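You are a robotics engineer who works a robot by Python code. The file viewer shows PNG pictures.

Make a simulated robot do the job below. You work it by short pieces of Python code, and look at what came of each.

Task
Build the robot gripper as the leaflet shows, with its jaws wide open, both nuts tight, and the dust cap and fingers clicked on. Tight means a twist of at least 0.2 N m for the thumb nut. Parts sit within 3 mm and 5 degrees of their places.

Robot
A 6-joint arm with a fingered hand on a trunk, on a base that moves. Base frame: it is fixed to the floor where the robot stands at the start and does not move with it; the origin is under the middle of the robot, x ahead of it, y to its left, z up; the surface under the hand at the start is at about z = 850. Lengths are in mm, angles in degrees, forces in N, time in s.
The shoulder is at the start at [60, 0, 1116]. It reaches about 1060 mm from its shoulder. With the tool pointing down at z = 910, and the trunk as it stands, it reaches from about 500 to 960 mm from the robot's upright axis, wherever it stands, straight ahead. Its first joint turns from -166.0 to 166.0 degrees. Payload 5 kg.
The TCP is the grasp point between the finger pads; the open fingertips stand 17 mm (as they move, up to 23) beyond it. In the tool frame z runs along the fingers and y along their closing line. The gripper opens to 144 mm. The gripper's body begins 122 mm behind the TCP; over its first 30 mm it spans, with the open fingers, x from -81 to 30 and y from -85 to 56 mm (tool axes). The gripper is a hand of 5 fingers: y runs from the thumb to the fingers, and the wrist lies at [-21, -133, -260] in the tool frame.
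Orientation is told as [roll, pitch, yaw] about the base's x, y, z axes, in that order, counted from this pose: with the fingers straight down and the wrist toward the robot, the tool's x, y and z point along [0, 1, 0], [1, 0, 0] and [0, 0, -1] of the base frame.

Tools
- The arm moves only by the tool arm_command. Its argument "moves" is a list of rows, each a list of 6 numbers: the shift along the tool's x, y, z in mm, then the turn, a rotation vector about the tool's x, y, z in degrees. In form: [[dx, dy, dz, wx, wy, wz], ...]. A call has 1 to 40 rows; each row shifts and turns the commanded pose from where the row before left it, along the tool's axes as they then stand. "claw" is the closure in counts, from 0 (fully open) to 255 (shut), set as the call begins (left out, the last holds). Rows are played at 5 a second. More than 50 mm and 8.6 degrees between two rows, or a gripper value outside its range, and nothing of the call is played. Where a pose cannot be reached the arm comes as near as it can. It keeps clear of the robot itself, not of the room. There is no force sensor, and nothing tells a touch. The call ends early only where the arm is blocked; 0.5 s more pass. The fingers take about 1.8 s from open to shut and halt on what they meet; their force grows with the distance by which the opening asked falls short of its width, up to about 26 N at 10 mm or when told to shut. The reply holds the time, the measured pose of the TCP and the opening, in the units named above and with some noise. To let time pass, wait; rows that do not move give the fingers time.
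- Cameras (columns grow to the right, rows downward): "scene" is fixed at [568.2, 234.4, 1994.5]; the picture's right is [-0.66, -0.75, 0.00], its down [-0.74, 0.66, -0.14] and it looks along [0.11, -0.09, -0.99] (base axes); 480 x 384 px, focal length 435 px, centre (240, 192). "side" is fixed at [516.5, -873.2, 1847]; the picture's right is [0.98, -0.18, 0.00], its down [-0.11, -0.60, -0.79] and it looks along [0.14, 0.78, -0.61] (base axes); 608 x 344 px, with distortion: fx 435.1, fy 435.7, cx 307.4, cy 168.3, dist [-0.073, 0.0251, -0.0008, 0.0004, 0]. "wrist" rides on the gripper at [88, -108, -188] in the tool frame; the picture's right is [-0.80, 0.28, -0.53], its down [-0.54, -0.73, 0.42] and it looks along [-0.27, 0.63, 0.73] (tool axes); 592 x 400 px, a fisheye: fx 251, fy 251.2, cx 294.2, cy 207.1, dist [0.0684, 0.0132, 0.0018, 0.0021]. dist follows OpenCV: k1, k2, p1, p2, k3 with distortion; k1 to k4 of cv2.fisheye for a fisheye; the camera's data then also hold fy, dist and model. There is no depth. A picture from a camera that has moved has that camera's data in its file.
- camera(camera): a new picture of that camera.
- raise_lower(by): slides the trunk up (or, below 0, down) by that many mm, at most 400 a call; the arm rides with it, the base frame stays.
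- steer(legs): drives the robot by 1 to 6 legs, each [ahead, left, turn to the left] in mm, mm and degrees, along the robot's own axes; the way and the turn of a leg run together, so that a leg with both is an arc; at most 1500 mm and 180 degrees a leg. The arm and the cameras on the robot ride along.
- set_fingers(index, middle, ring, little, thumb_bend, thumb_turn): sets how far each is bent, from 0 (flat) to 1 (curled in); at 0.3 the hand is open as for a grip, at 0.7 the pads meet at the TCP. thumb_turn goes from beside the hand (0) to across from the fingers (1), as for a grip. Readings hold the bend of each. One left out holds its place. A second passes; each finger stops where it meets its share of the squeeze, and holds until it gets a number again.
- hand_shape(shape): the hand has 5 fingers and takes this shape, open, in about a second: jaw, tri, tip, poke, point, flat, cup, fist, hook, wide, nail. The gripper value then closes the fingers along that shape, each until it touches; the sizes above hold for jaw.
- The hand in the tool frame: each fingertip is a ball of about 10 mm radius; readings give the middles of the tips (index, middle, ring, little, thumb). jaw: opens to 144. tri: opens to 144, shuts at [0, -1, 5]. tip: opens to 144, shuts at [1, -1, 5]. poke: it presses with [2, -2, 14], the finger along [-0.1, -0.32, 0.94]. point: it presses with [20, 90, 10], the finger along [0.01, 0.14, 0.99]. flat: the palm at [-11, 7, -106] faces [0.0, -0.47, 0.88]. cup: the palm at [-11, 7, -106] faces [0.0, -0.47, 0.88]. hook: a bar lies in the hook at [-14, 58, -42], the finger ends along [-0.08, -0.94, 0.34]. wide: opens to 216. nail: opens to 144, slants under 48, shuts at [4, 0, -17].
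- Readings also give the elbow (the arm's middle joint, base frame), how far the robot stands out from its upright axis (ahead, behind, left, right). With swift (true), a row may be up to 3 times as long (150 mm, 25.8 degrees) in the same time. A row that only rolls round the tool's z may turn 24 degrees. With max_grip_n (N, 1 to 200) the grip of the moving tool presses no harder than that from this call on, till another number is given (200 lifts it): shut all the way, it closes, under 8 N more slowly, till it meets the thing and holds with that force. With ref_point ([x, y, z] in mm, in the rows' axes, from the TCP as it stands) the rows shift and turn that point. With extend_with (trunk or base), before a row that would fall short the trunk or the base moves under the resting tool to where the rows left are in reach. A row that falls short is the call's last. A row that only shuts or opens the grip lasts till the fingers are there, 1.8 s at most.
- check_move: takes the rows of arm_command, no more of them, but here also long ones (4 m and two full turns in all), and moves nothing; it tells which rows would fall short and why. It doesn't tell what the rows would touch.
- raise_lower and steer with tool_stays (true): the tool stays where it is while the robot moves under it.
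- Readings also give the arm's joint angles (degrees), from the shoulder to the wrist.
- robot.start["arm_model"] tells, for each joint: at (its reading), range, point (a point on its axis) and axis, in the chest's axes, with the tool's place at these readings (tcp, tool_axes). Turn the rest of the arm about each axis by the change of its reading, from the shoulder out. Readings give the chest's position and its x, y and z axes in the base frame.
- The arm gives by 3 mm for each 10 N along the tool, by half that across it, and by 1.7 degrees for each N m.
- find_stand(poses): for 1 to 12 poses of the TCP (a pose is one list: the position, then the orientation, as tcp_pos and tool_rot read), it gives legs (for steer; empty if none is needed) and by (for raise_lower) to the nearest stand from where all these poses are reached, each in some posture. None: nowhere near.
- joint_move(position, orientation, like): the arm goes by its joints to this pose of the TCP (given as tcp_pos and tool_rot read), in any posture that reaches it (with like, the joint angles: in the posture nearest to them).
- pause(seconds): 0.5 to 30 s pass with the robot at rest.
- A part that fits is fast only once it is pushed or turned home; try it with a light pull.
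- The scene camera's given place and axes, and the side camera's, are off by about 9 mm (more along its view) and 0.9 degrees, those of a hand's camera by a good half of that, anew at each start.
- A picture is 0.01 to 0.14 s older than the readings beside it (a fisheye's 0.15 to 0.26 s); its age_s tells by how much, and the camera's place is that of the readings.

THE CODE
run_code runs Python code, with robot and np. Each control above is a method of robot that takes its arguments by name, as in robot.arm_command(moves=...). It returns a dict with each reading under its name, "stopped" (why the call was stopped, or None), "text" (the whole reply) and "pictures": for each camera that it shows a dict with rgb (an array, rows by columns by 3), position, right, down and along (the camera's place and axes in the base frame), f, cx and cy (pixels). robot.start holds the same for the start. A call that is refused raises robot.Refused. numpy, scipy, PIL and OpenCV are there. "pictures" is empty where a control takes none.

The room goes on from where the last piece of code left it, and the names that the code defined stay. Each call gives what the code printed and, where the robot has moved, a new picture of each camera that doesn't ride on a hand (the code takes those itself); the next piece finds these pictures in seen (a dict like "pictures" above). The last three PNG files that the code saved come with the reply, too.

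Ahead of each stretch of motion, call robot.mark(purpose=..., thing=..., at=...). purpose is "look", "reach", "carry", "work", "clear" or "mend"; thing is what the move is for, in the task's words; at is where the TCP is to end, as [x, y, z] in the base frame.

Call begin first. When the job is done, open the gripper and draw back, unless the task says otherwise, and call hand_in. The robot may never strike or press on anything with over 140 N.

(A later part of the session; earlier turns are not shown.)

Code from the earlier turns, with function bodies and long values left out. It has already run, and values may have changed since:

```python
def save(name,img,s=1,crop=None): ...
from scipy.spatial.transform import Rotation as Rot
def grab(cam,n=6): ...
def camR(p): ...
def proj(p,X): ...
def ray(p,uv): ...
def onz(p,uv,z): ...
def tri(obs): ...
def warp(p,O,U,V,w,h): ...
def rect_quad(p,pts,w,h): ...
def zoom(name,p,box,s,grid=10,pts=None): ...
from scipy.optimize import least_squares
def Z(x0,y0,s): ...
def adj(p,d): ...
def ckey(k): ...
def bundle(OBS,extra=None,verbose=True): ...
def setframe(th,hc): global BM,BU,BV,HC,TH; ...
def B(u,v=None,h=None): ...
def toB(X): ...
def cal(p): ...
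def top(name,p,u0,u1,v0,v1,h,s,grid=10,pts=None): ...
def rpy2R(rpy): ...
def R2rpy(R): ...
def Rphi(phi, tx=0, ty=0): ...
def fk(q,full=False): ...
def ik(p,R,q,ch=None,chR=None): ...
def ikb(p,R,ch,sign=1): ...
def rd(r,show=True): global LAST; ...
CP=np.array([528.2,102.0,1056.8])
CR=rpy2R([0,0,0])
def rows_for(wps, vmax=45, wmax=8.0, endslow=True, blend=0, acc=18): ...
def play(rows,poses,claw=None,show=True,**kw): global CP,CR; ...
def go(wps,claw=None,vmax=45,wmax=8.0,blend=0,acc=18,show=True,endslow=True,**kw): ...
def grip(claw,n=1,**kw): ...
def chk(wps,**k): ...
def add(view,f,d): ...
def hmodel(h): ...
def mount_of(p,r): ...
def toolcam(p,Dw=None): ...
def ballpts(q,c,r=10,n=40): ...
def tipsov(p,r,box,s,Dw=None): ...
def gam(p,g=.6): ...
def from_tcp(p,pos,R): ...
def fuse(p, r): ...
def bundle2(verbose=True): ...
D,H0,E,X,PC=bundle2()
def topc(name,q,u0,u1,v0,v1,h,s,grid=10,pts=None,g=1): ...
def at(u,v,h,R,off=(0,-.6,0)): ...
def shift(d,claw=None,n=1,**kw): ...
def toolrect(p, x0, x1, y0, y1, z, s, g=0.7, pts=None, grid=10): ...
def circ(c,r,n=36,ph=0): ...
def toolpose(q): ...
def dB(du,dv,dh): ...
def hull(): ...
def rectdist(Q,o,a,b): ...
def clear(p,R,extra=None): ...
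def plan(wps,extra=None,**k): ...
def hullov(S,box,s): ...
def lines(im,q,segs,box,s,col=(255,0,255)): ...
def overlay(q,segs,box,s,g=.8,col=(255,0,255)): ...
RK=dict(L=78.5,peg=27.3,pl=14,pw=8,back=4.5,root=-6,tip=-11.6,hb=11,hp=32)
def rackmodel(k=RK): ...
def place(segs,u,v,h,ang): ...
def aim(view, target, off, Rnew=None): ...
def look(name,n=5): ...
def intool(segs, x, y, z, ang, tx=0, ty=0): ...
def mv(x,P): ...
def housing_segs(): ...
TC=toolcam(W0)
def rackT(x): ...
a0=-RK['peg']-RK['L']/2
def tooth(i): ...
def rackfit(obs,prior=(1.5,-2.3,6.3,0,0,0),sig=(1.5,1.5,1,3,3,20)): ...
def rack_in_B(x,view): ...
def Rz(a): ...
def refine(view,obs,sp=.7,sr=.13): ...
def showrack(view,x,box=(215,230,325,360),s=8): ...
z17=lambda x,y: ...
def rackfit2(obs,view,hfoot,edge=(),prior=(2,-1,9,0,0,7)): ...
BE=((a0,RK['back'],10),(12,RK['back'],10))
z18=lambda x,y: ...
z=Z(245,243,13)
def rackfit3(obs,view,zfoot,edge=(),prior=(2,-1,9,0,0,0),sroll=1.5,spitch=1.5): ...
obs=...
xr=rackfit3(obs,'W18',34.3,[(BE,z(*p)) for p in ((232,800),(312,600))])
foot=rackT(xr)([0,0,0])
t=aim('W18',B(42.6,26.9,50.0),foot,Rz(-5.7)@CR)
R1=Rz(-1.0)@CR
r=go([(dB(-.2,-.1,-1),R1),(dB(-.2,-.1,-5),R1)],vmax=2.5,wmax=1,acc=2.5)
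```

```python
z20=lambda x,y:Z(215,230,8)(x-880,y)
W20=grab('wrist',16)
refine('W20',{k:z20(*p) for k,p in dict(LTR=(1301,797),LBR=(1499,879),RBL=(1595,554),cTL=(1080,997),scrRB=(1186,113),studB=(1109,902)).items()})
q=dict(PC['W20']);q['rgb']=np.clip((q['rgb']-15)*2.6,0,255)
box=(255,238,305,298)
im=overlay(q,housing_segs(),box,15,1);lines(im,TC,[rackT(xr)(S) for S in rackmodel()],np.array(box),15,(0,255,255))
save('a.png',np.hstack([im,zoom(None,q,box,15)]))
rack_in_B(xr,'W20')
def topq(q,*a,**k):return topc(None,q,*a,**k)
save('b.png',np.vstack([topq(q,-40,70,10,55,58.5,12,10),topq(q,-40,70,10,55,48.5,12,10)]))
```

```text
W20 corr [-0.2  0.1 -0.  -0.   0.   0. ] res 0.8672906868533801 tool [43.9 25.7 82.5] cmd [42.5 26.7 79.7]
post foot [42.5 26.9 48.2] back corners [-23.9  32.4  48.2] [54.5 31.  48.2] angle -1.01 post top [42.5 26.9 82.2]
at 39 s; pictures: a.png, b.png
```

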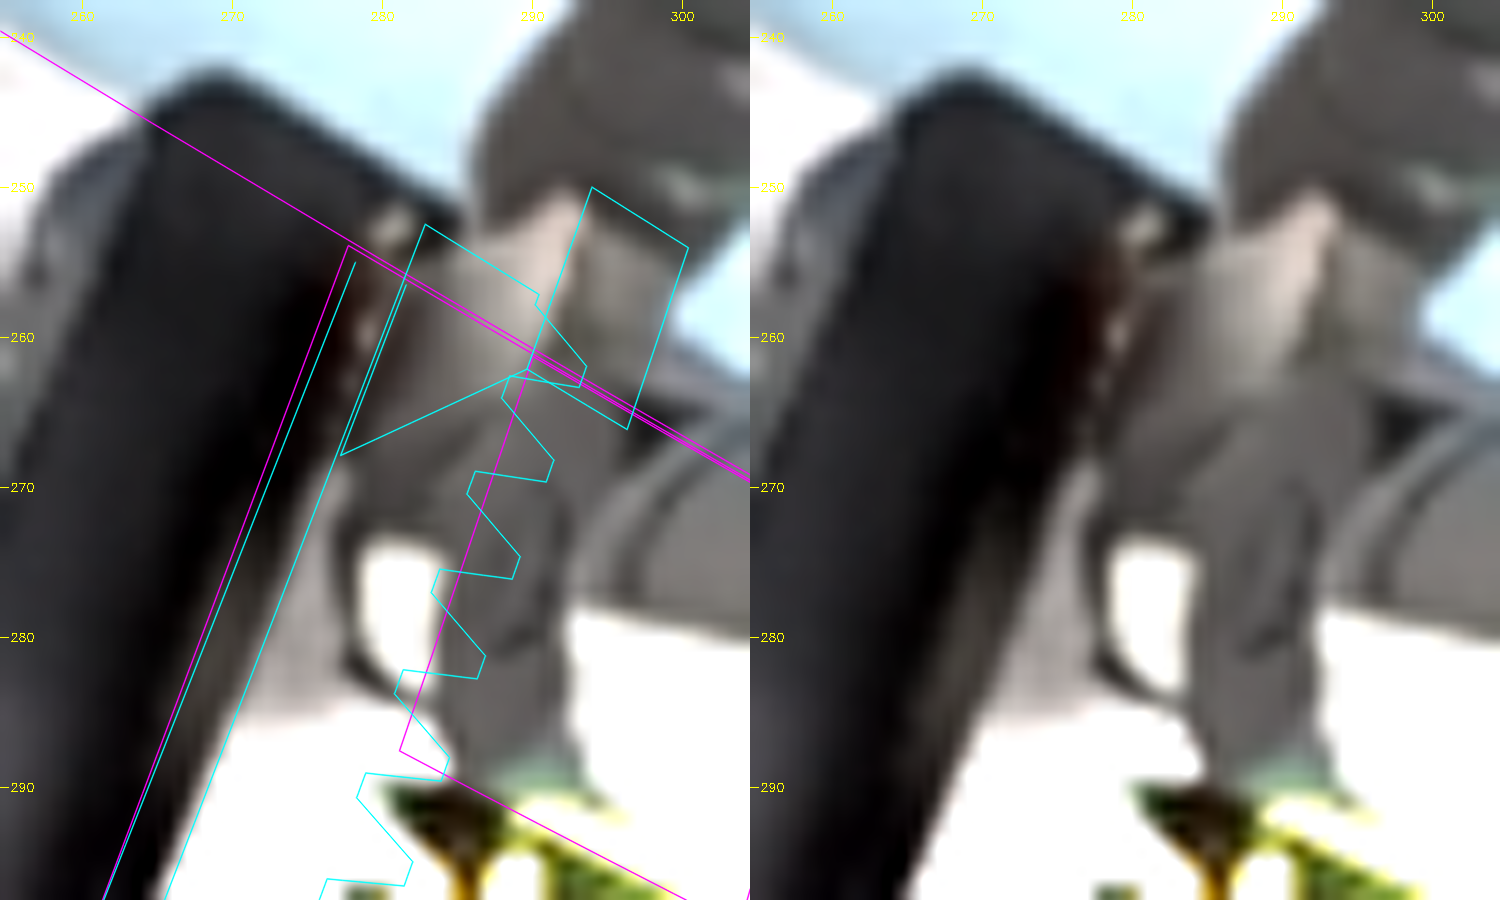

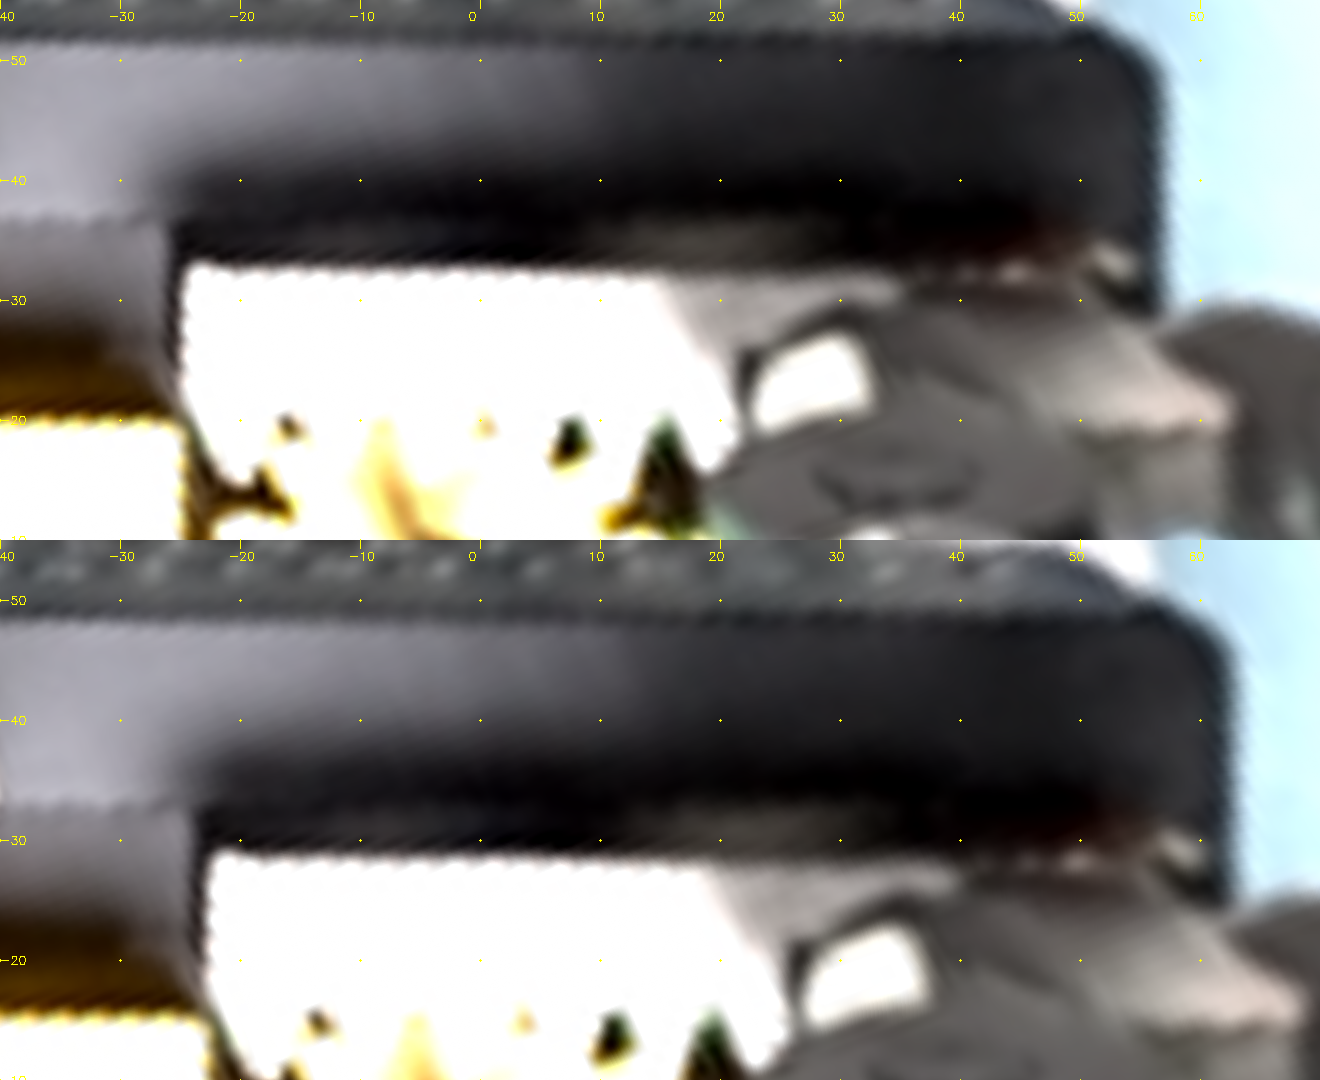

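```python
r=go([(dB(-.2,-.3,2.6),CR),(dB(-.4,-1.2,2.6),CR),(dB(-.4,-1.2,-1),CR)],vmax=2,acc=2);print(r['fingertips'])
q=look('W21')
showrack('W21',xr,(215,230,325,360),8)
```

```text
t 39.5 B [42.9 25.9 82.6] phi -90.1 rp [-0.1, -0.1] w 6.5 q [-21.1, 20.1, 0.0, 91.1, -61.8, 76.7, 70.9] stop None
   err(B) meas-cmd [0.9 0.4 3.9] rot(tool) [-0.1 -0.1 -0.3]
[[2.2, 10.6, 5.7], [-12.1, -3.0, -83.1], [-35.5, -6.5, -92.4], [-52.1, -7.5, -100.3], [0.7, -17.9, 3.5]]
at 40 s; pictures: scene, side, a.png
```

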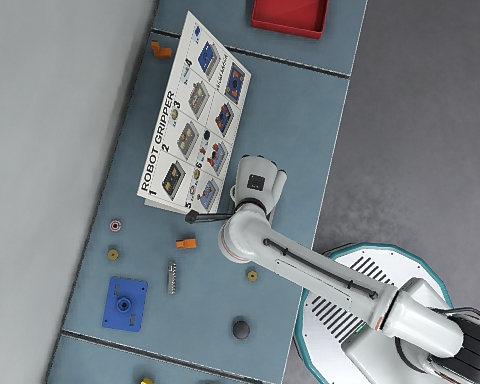

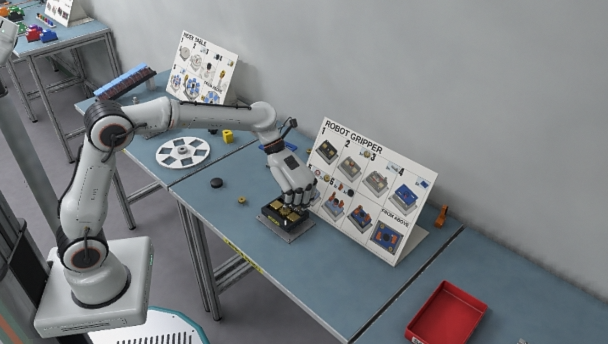

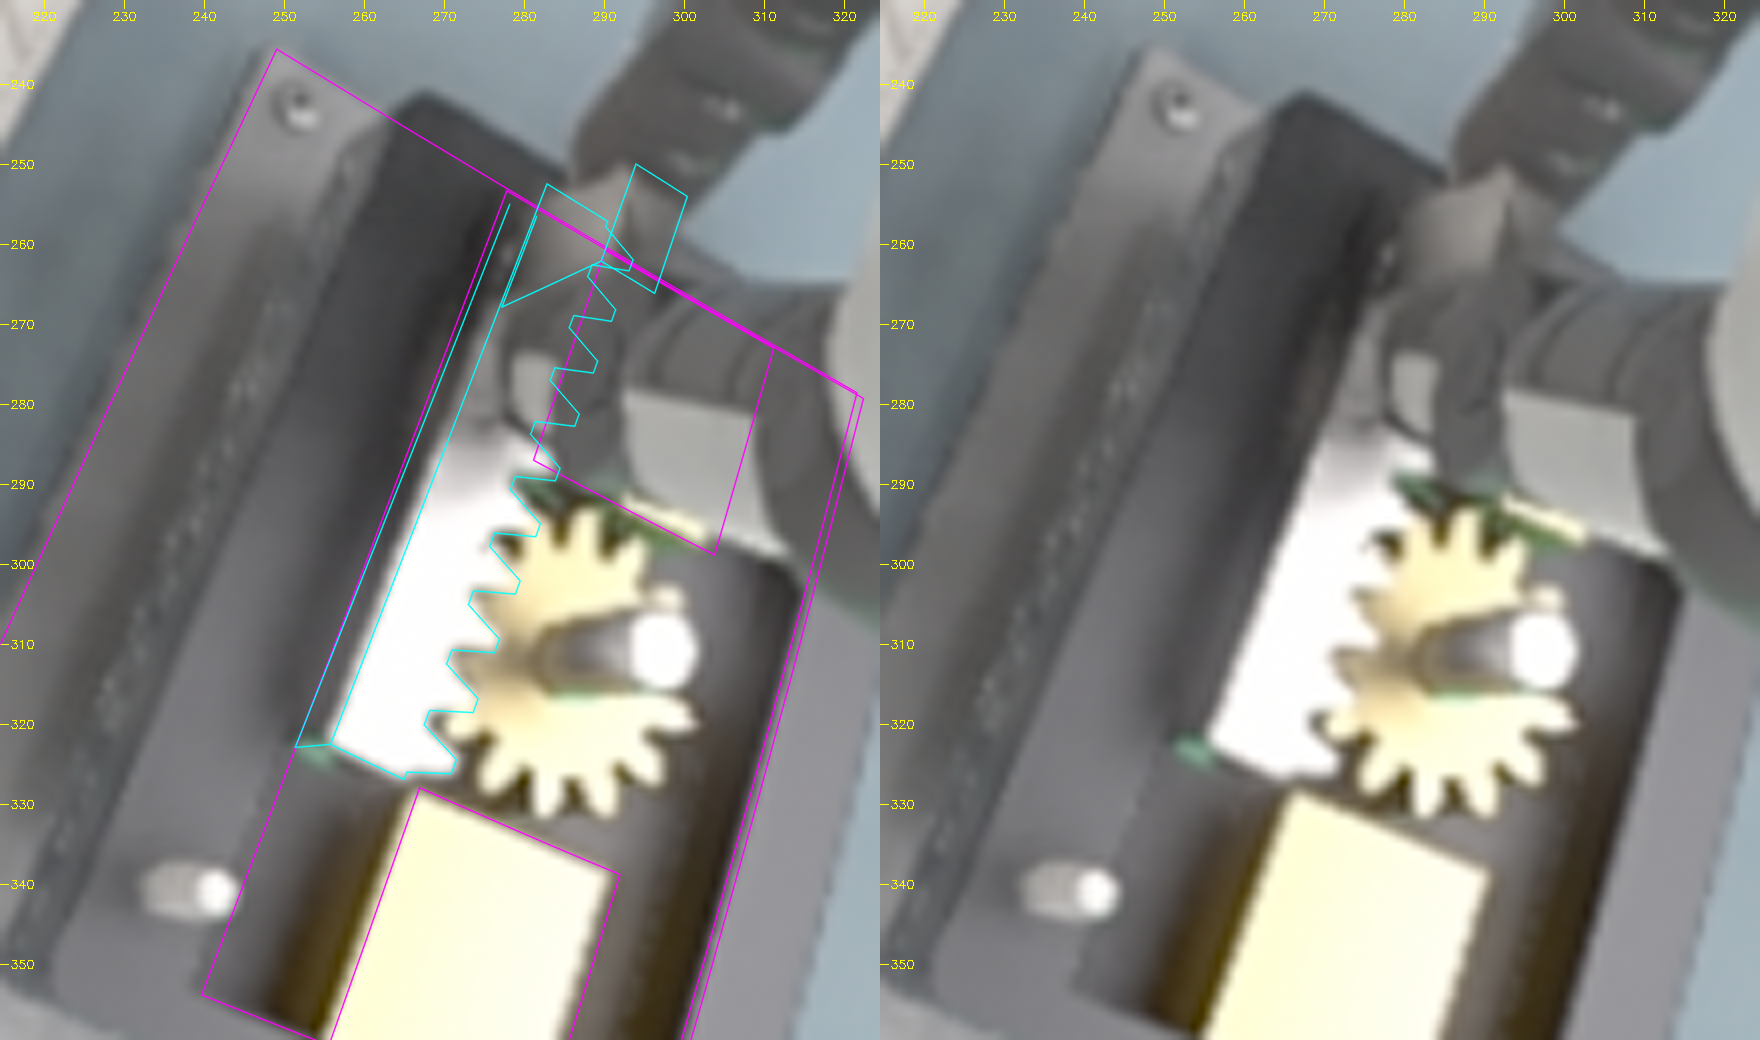

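```python
W21=grab('wrist',16)
refine('W21',{k:z20(*p) for k,p in dict(LTR=(1293,790),LBR=(1492,873),RBL=(1587,546),cTL=(1071,990),scrRB=(1178,105),studB=(1099,892)).items()})
def gain(q,k=2.6,o=15):
    q=dict(q);q['rgb']=np.clip((q['rgb']-o)*k,0,255);return q
def rectset(view,hs,u0=-60,u1=70,v0=0,v1=45,s=12):
    return np.vstack([topc(None,gain(PC[view],k),u0,u1,v0,v1,h,s,10) for h,k in hs])
save('a.png',rectset('W21',[(58.5,1),(48.5,2.6)],v0=-5))
save('b.png',rectset('W20',[(58.5,1),(48.5,2.6)],v0=-5))
```

```text
W21 corr [ 0.3  0.2  0.1 -0.   0.1  0. ] res 0.7588199209279765 tool [43.5 24.5 82.5] cmd [42.1 25.5 78.7]
at 40 s; pictures: a.png, b.png
```

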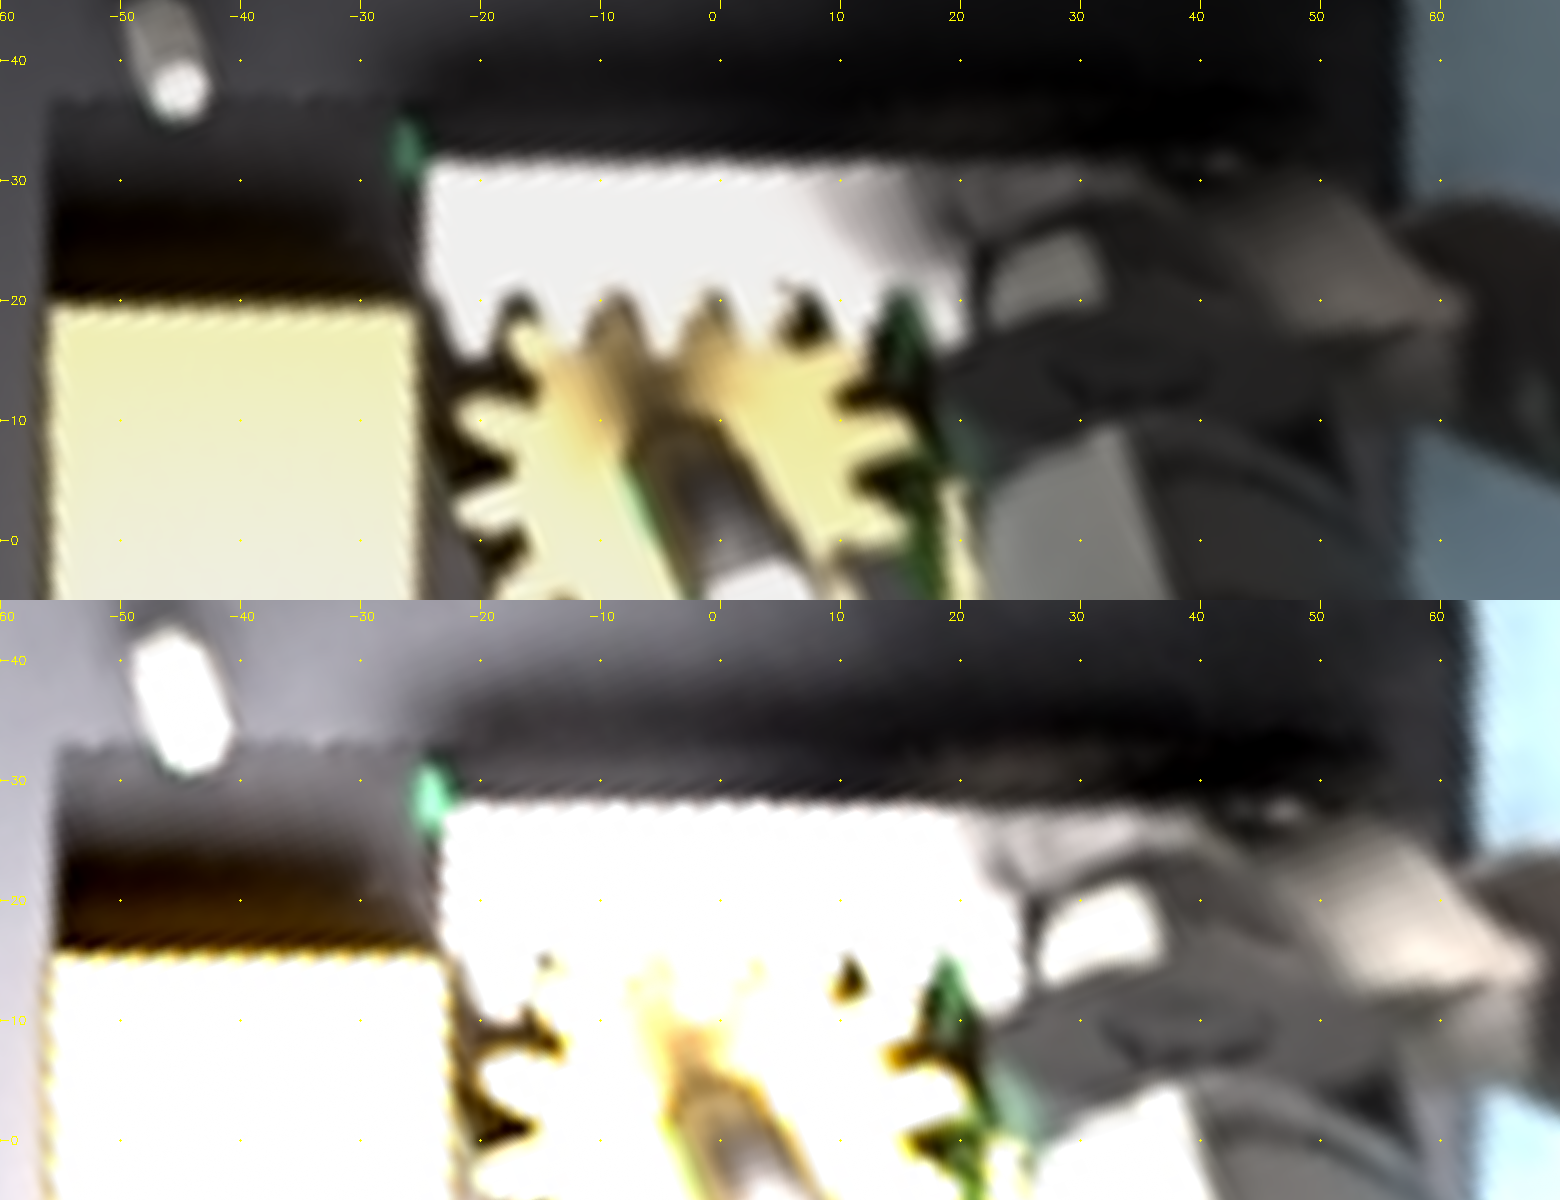

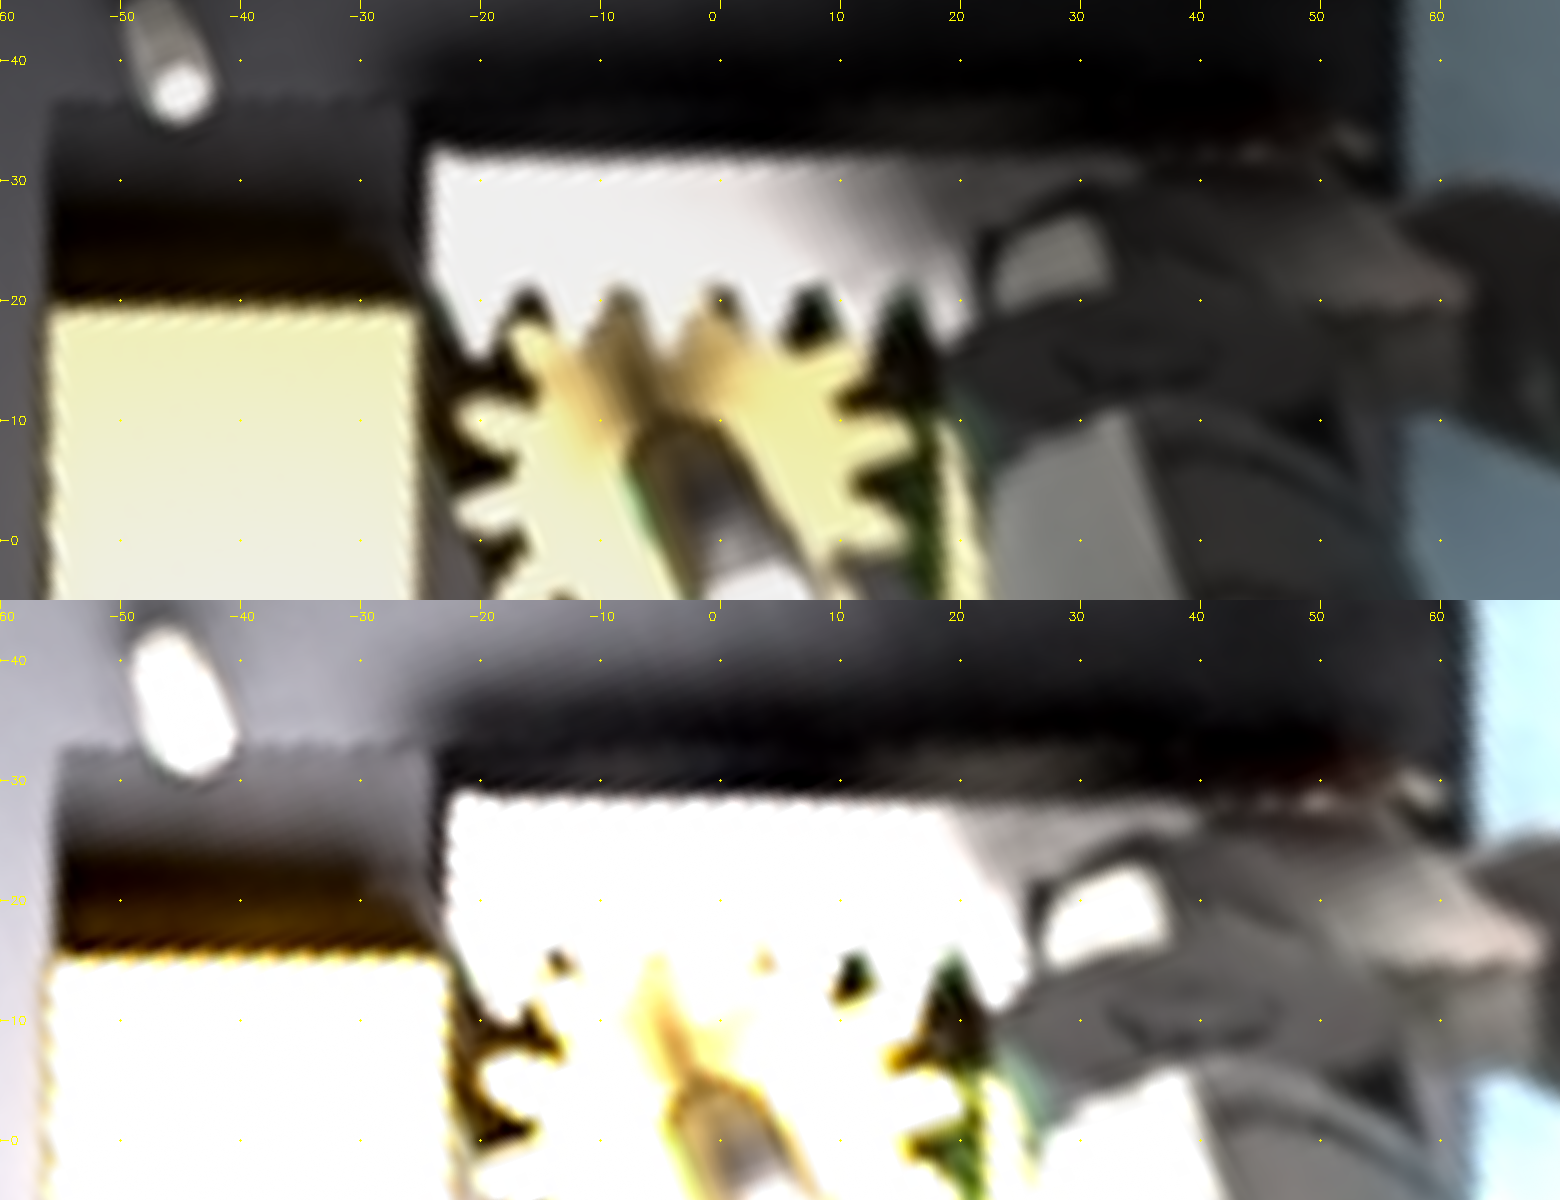

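```python
c=toB(CP);print(c)
def Bp(u,v,h):return (B(u,v,h),CR)
u1=c[0]-7.3;v1=c[1]+.3
r=go([Bp(c[0],v1,84.5),Bp(u1,v1,84.5),Bp(u1,v1,81.2)],vmax=4,acc=4)
q=look('W22')
showrack('W22',xr,(215,230,325,360),8)
```

```text
[42.1 25.5 78.7]
t 40.8 B [36.1 26.2 83.3] phi -90.1 rp [-0.2, -0.1] w 6.4 q [-21.9, 20.0, 0.0, 91.3, -62.0, 77.4, 71.2] stop None
   err(B) meas-cmd [1.4 0.4 2.1] rot(tool) [-0.1 -0.2 -0.3]
at 41 s; pictures: scene, side, a.png
```

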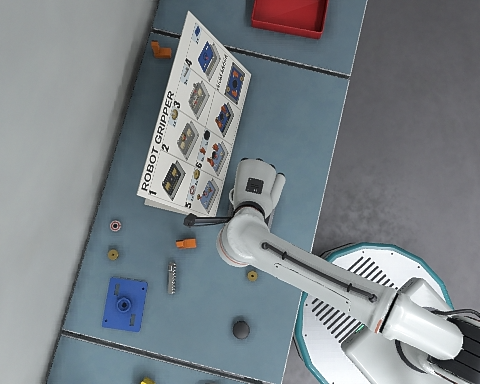

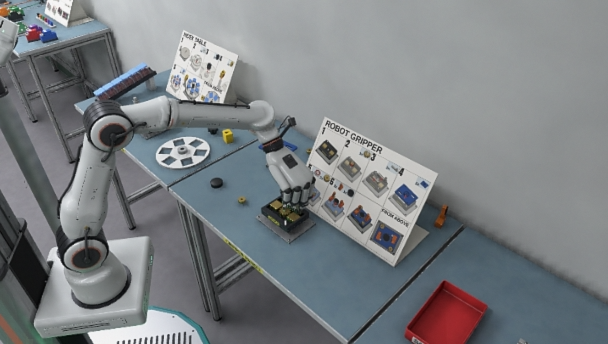

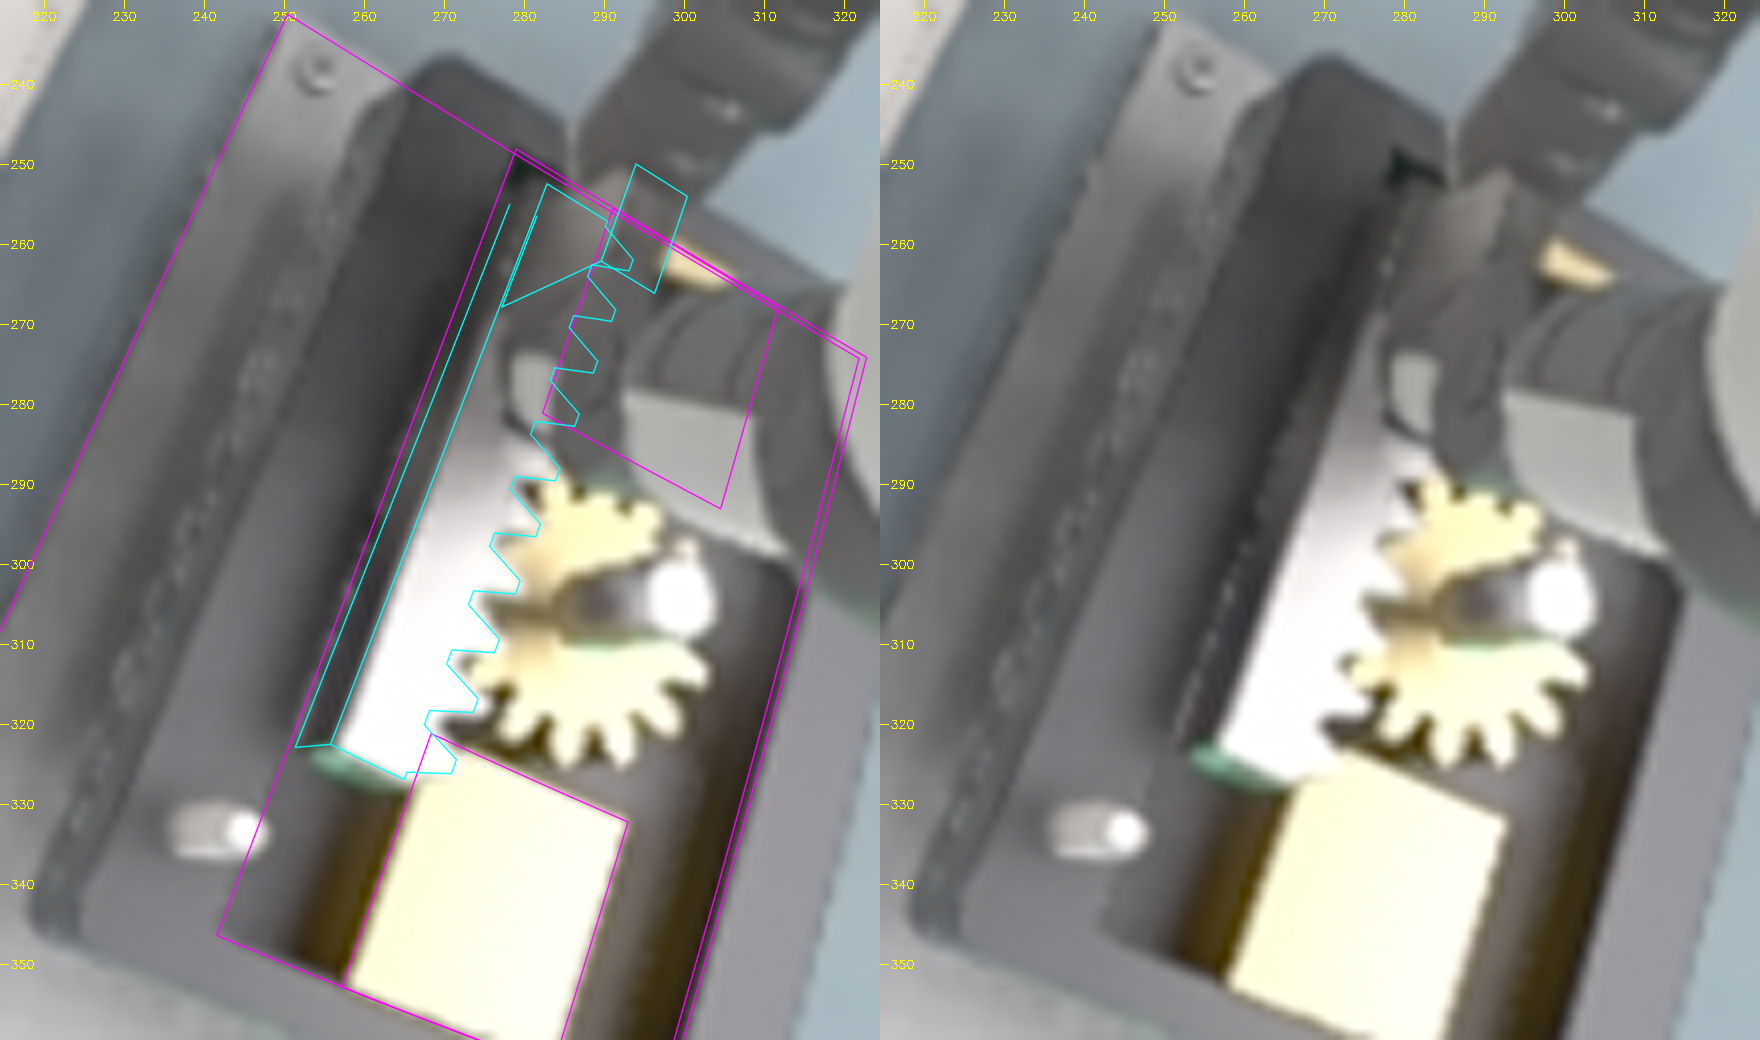

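```python
W22=grab('wrist',16)
refine('W22',{k:z20(*p) for k,p in dict(LBR=(1508,821),LTL=(1226,986),cTL=(1097,931),cTR=(1393,147),scrRB=(1200,68),studB=(1127,833)).items()})
save('a.png',rectset('W22',[(58.5,1),(48.5,2.6)],v0=-5))
# mean cross profiles along the rack
import matplotlib; matplotlib.use('Agg'); import matplotlib.pyplot as plt
fig,ax=plt.subplots(3,1,figsize=(14,12))
for a,view in zip(ax,('W20','W21','W22')):
    for (ua,ub) in ((-50,-36),(-20,-8),(0,12),(20,32),(40,50)):
        im=warp(PC[view],B(ua,40,48.5),BU/2,-BV/10,int((ub-ua)*2),200).mean((1,2));a.plot(40-np.arange(200)/10,im,label=str((ua,ub)))
    a.set_ylim(0,120);a.grid();a.legend();a.set_title(view);a.set_xticks(range(20,41))
plt.tight_layout();plt.savefig('b.png')
```

```text
W22 corr [-0.2  0.   0.  -0.   0.   0. ] res 1.0010589448037308 tool [36.3 25.  83.1] cmd [34.8 25.8 81.2]
Traceback (most recent call last):
  File "code51", line 6, in <module>
    import matplotlib; matplotlib.use('Agg'); import matplotlib.pyplot as plt
    ^^^^^^^^^^^^^^^^^
ModuleNotFoundError: No module named 'matplotlib'
at 41 s; pictures: a.png
```

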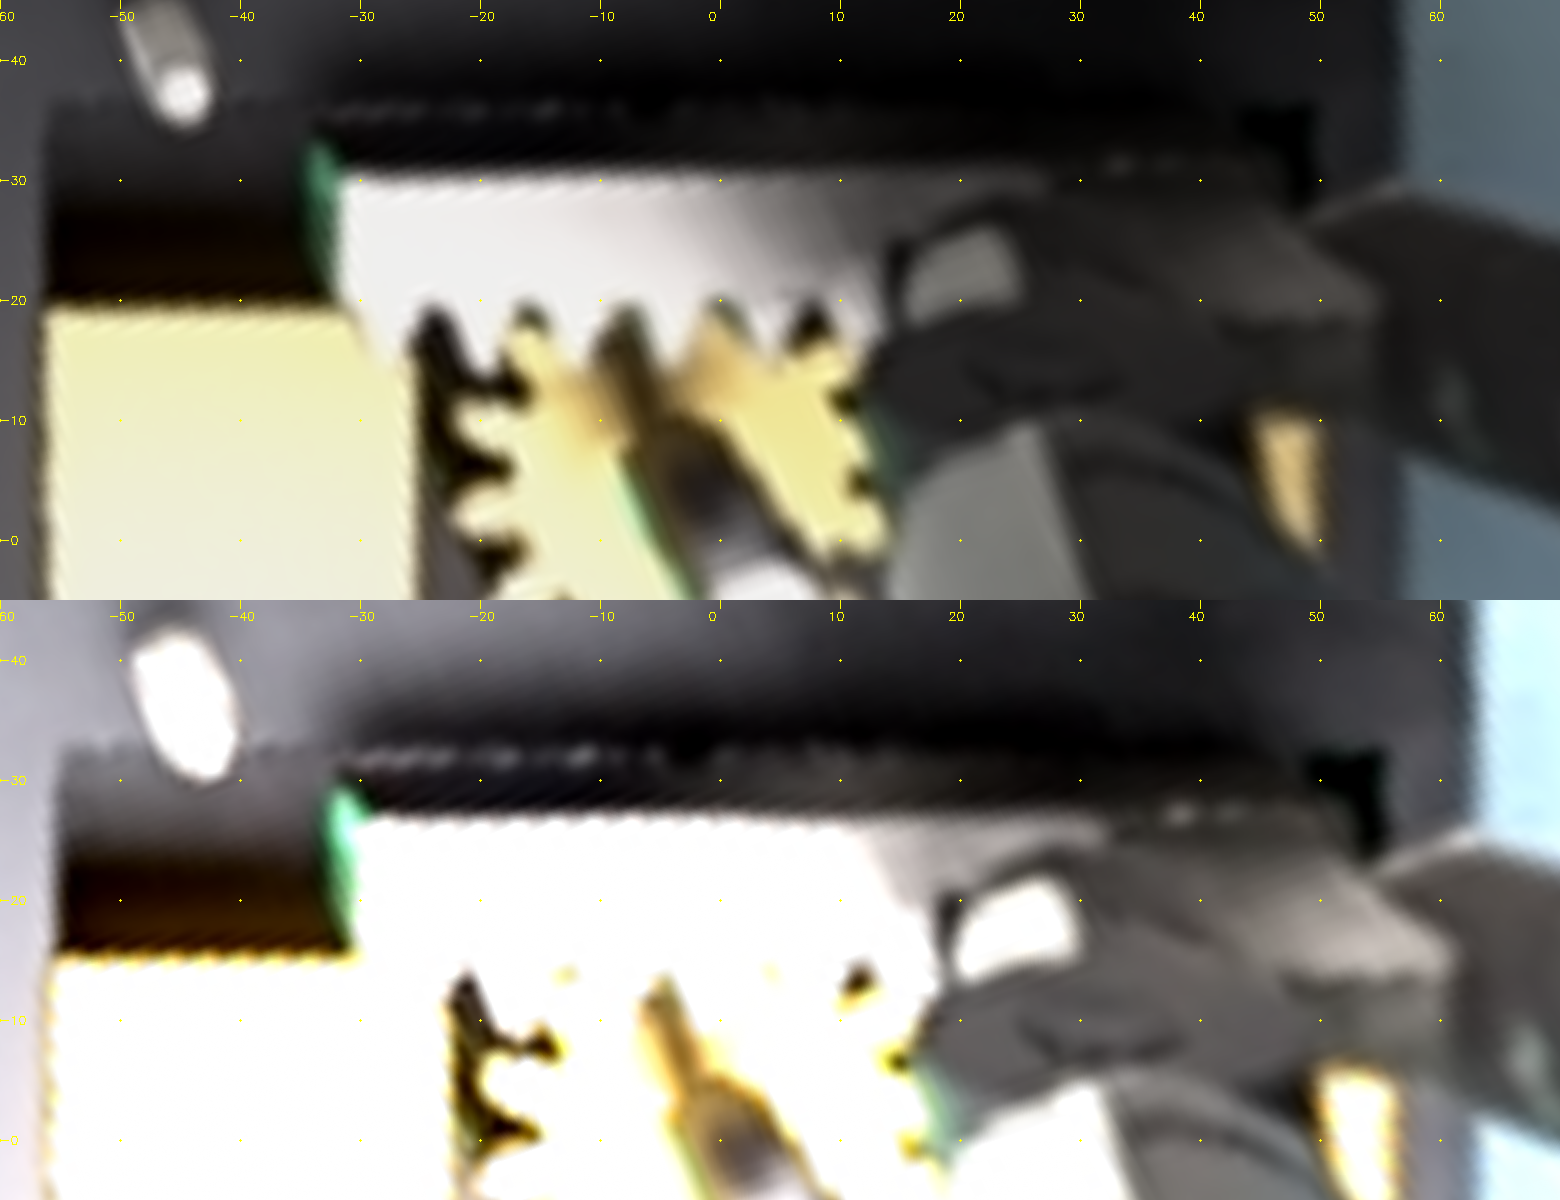

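```python
def rotabout(pose,pt_tool,rv):
    p,R=pose;P=p+R@np.array(pt_tool,float);R2=R@Rot.from_rotvec(np.radians(rv)).as_matrix();return (P-R2@np.array(pt_tool,float),R2)
def mvB(pose,du,dv,dh):return (pose[0]+BM@np.array([du,dv,dh],float),pose[1])
base=(CP.copy(),CR.copy())   # commanded h 81.2; contact is at about 82.8
up=mvB(base,.2,-1.3,4.3)
t1=rotabout(mvB(base,.2,-1.5,3.0),(-10,0,34.3),(0,-7,0))
t2=mvB(t1,0,0,-1.2)
t3=mvB(t2,0,3.6,0)
print(clear(*t3))
r=go([up,t1,t2,t3],vmax=4,wmax=2.5,acc=4);print(r['fingertips'])
q=look('W23',10)
showrack('W23',xr,(215,230,325,360),8)
save('b.png',rectset('W23',[(57,1),(48.5,2.6)],v0=-5))
```

```text
(np.float64(59.3461867969818), np.float64(217.66840273432595), array([  88., -108., -188.]), array([ 100., -135., -215.]))
t 42.6 B [37.  32.6 81.4] phi -90.5 rp [-7.0, 0.0] w 6.4 q [-22.6, 25.8, 0.0, 82.9, -65.0, 87.4, 62.5] stop None
   err(B) meas-cmd [ 2.   0.6 -0.1] rot(tool) [0.  0.  0.1]
[[2.2, 10.6, 5.7], [-12.1, -3.0, -83.1], [-35.5, -6.5, -92.4], [-52.1, -7.5, -100.3], [0.7, -17.9, 3.5]]
at 43 s; pictures: scene, side, a.png, b.png
```

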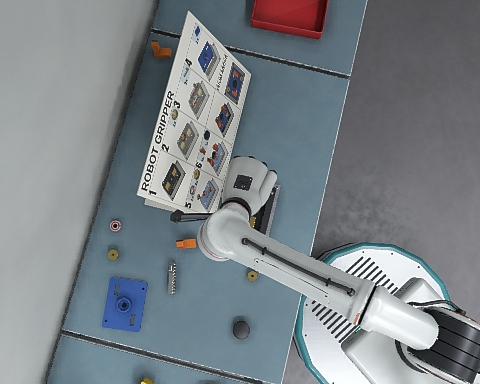

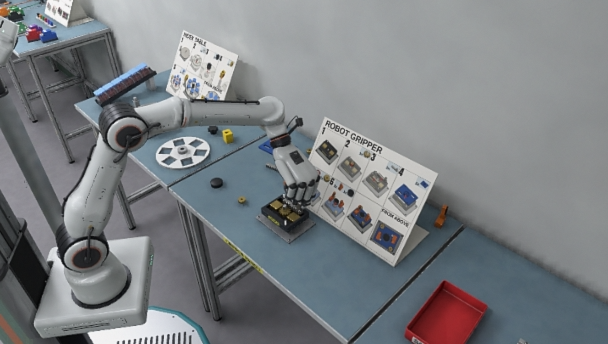

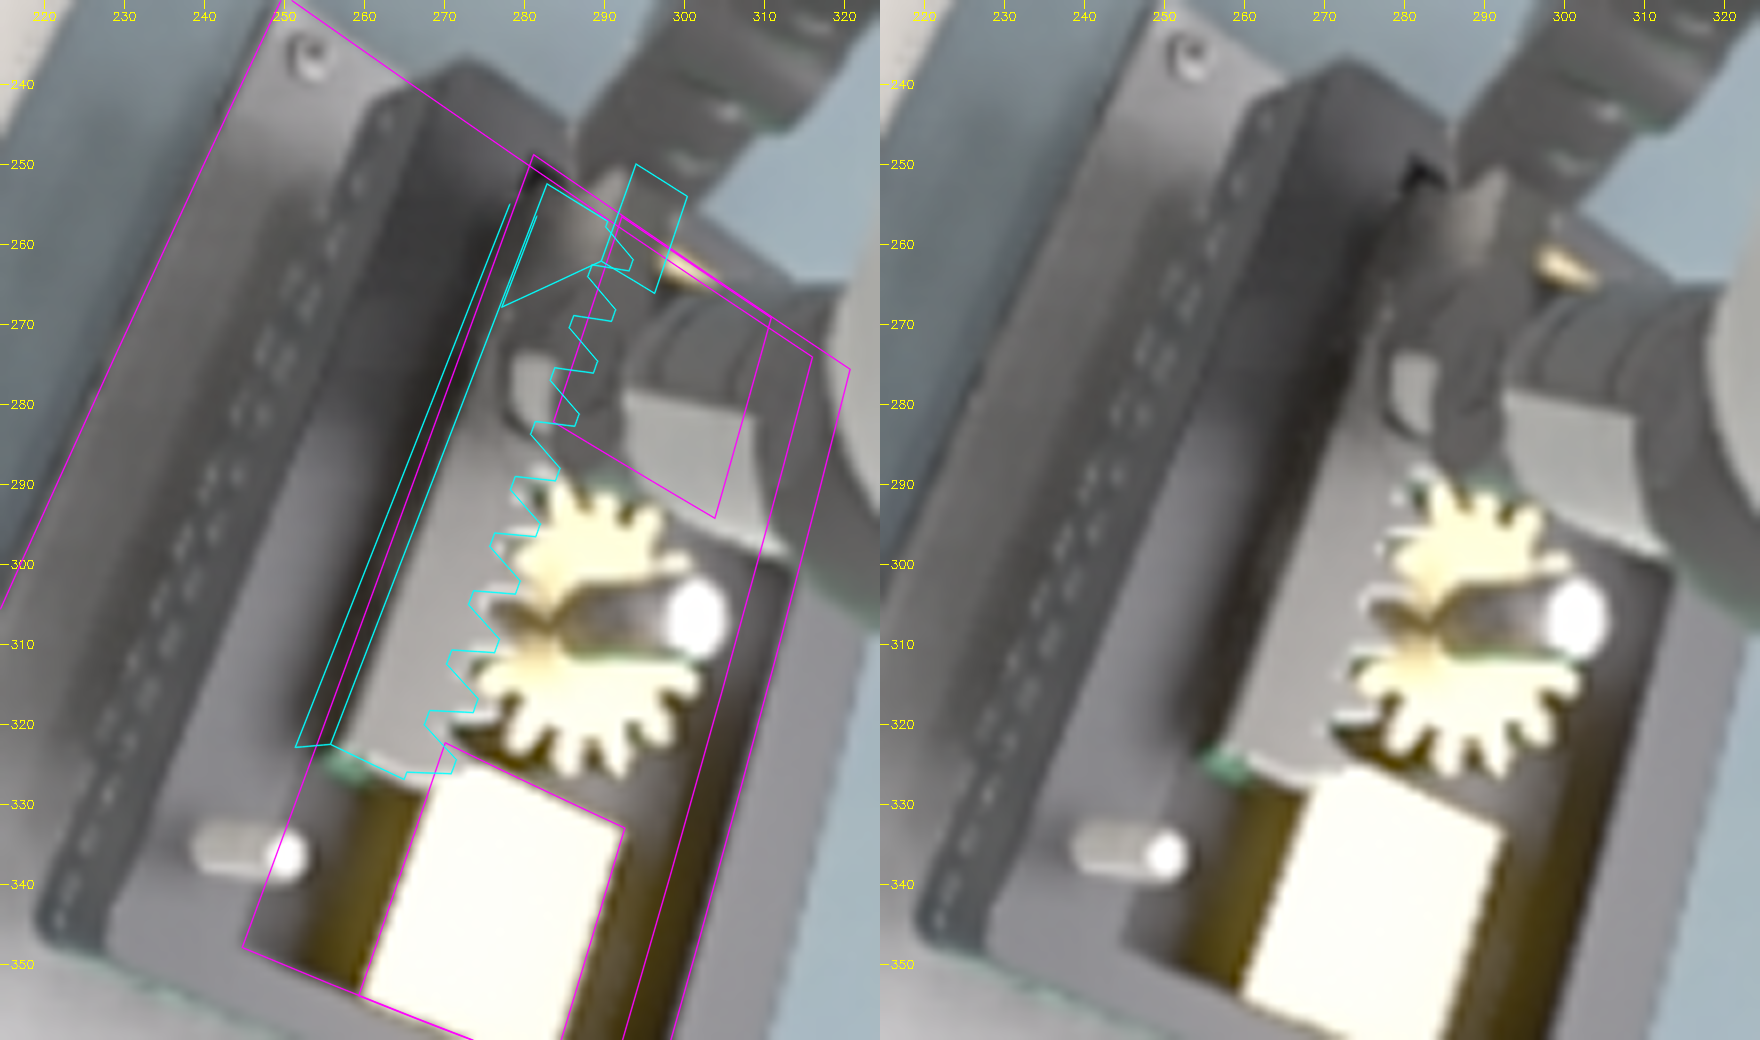

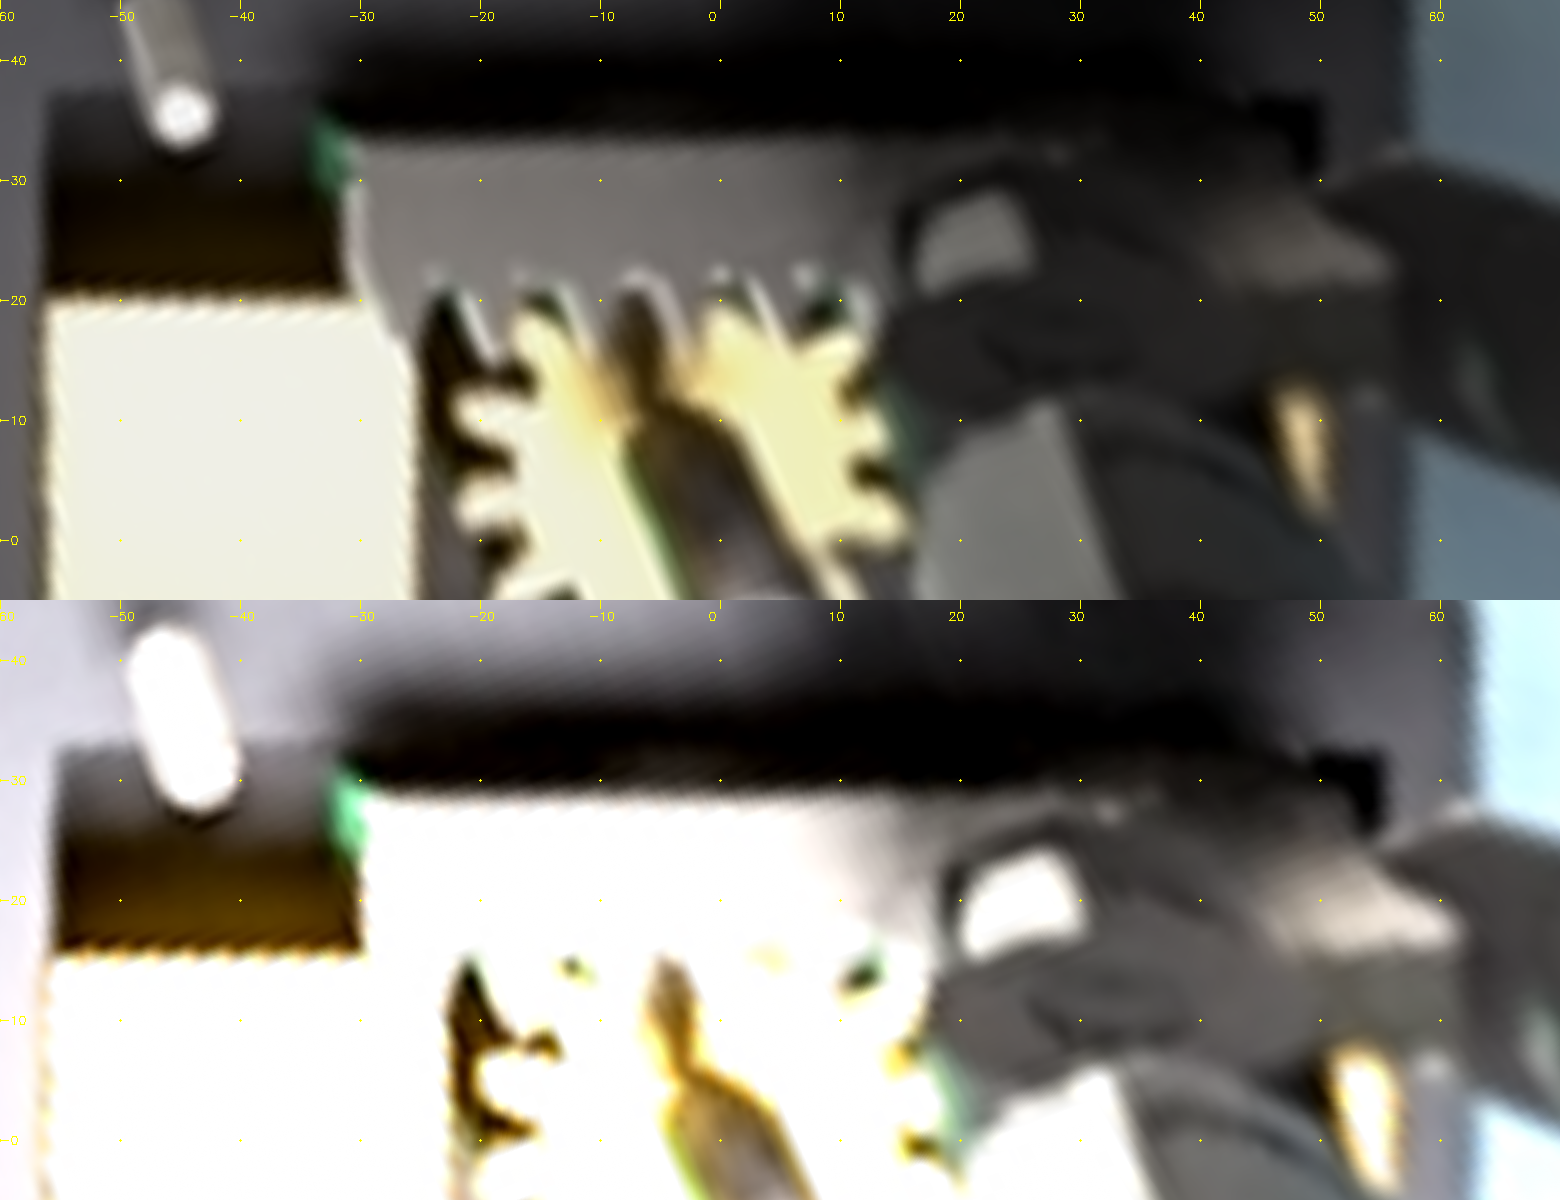

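```python
base=(CP.copy(),CR.copy())
t1=rotabout(mvB(base,-.9,-.2,0),(5.5,0,34.3),(0,3.5,0))
t2=rotabout(mvB(base,-.9,-.5,-.6),(5.5,0,34.3),(0,7,0))
t3=mvB(t2,0,-.3,-3.5)
r=go([t1,t2,t3],vmax=3.5,wmax=2,acc=3.5);print(r['fingertips'])
q=look('W24',10)
showrack('W24',xr,(215,230,325,360),8)
save('b.png',rectset('W24',[(54,1),(48.5,2.6)],v0=-5))
```

```text
t 43.9 B [35.4 26.7 76.7] phi -90.4 rp [0.0, 0.0] w 6.4 q [-21.9, 20.3, 0.0, 91.5, -61.8, 76.9, 72.1] stop None
   err(B) meas-cmd [ 1.3 -0.3 -0.3] rot(tool) [-0.  0. -0.]
[[2.2, 10.6, 5.7], [-12.1, -3.0, -83.1], [-35.5, -6.5, -92.4], [-52.1, -7.5, -100.3], [0.7, -17.9, 3.5]]
at 44 s; pictures: scene, side, a.png, b.png
```

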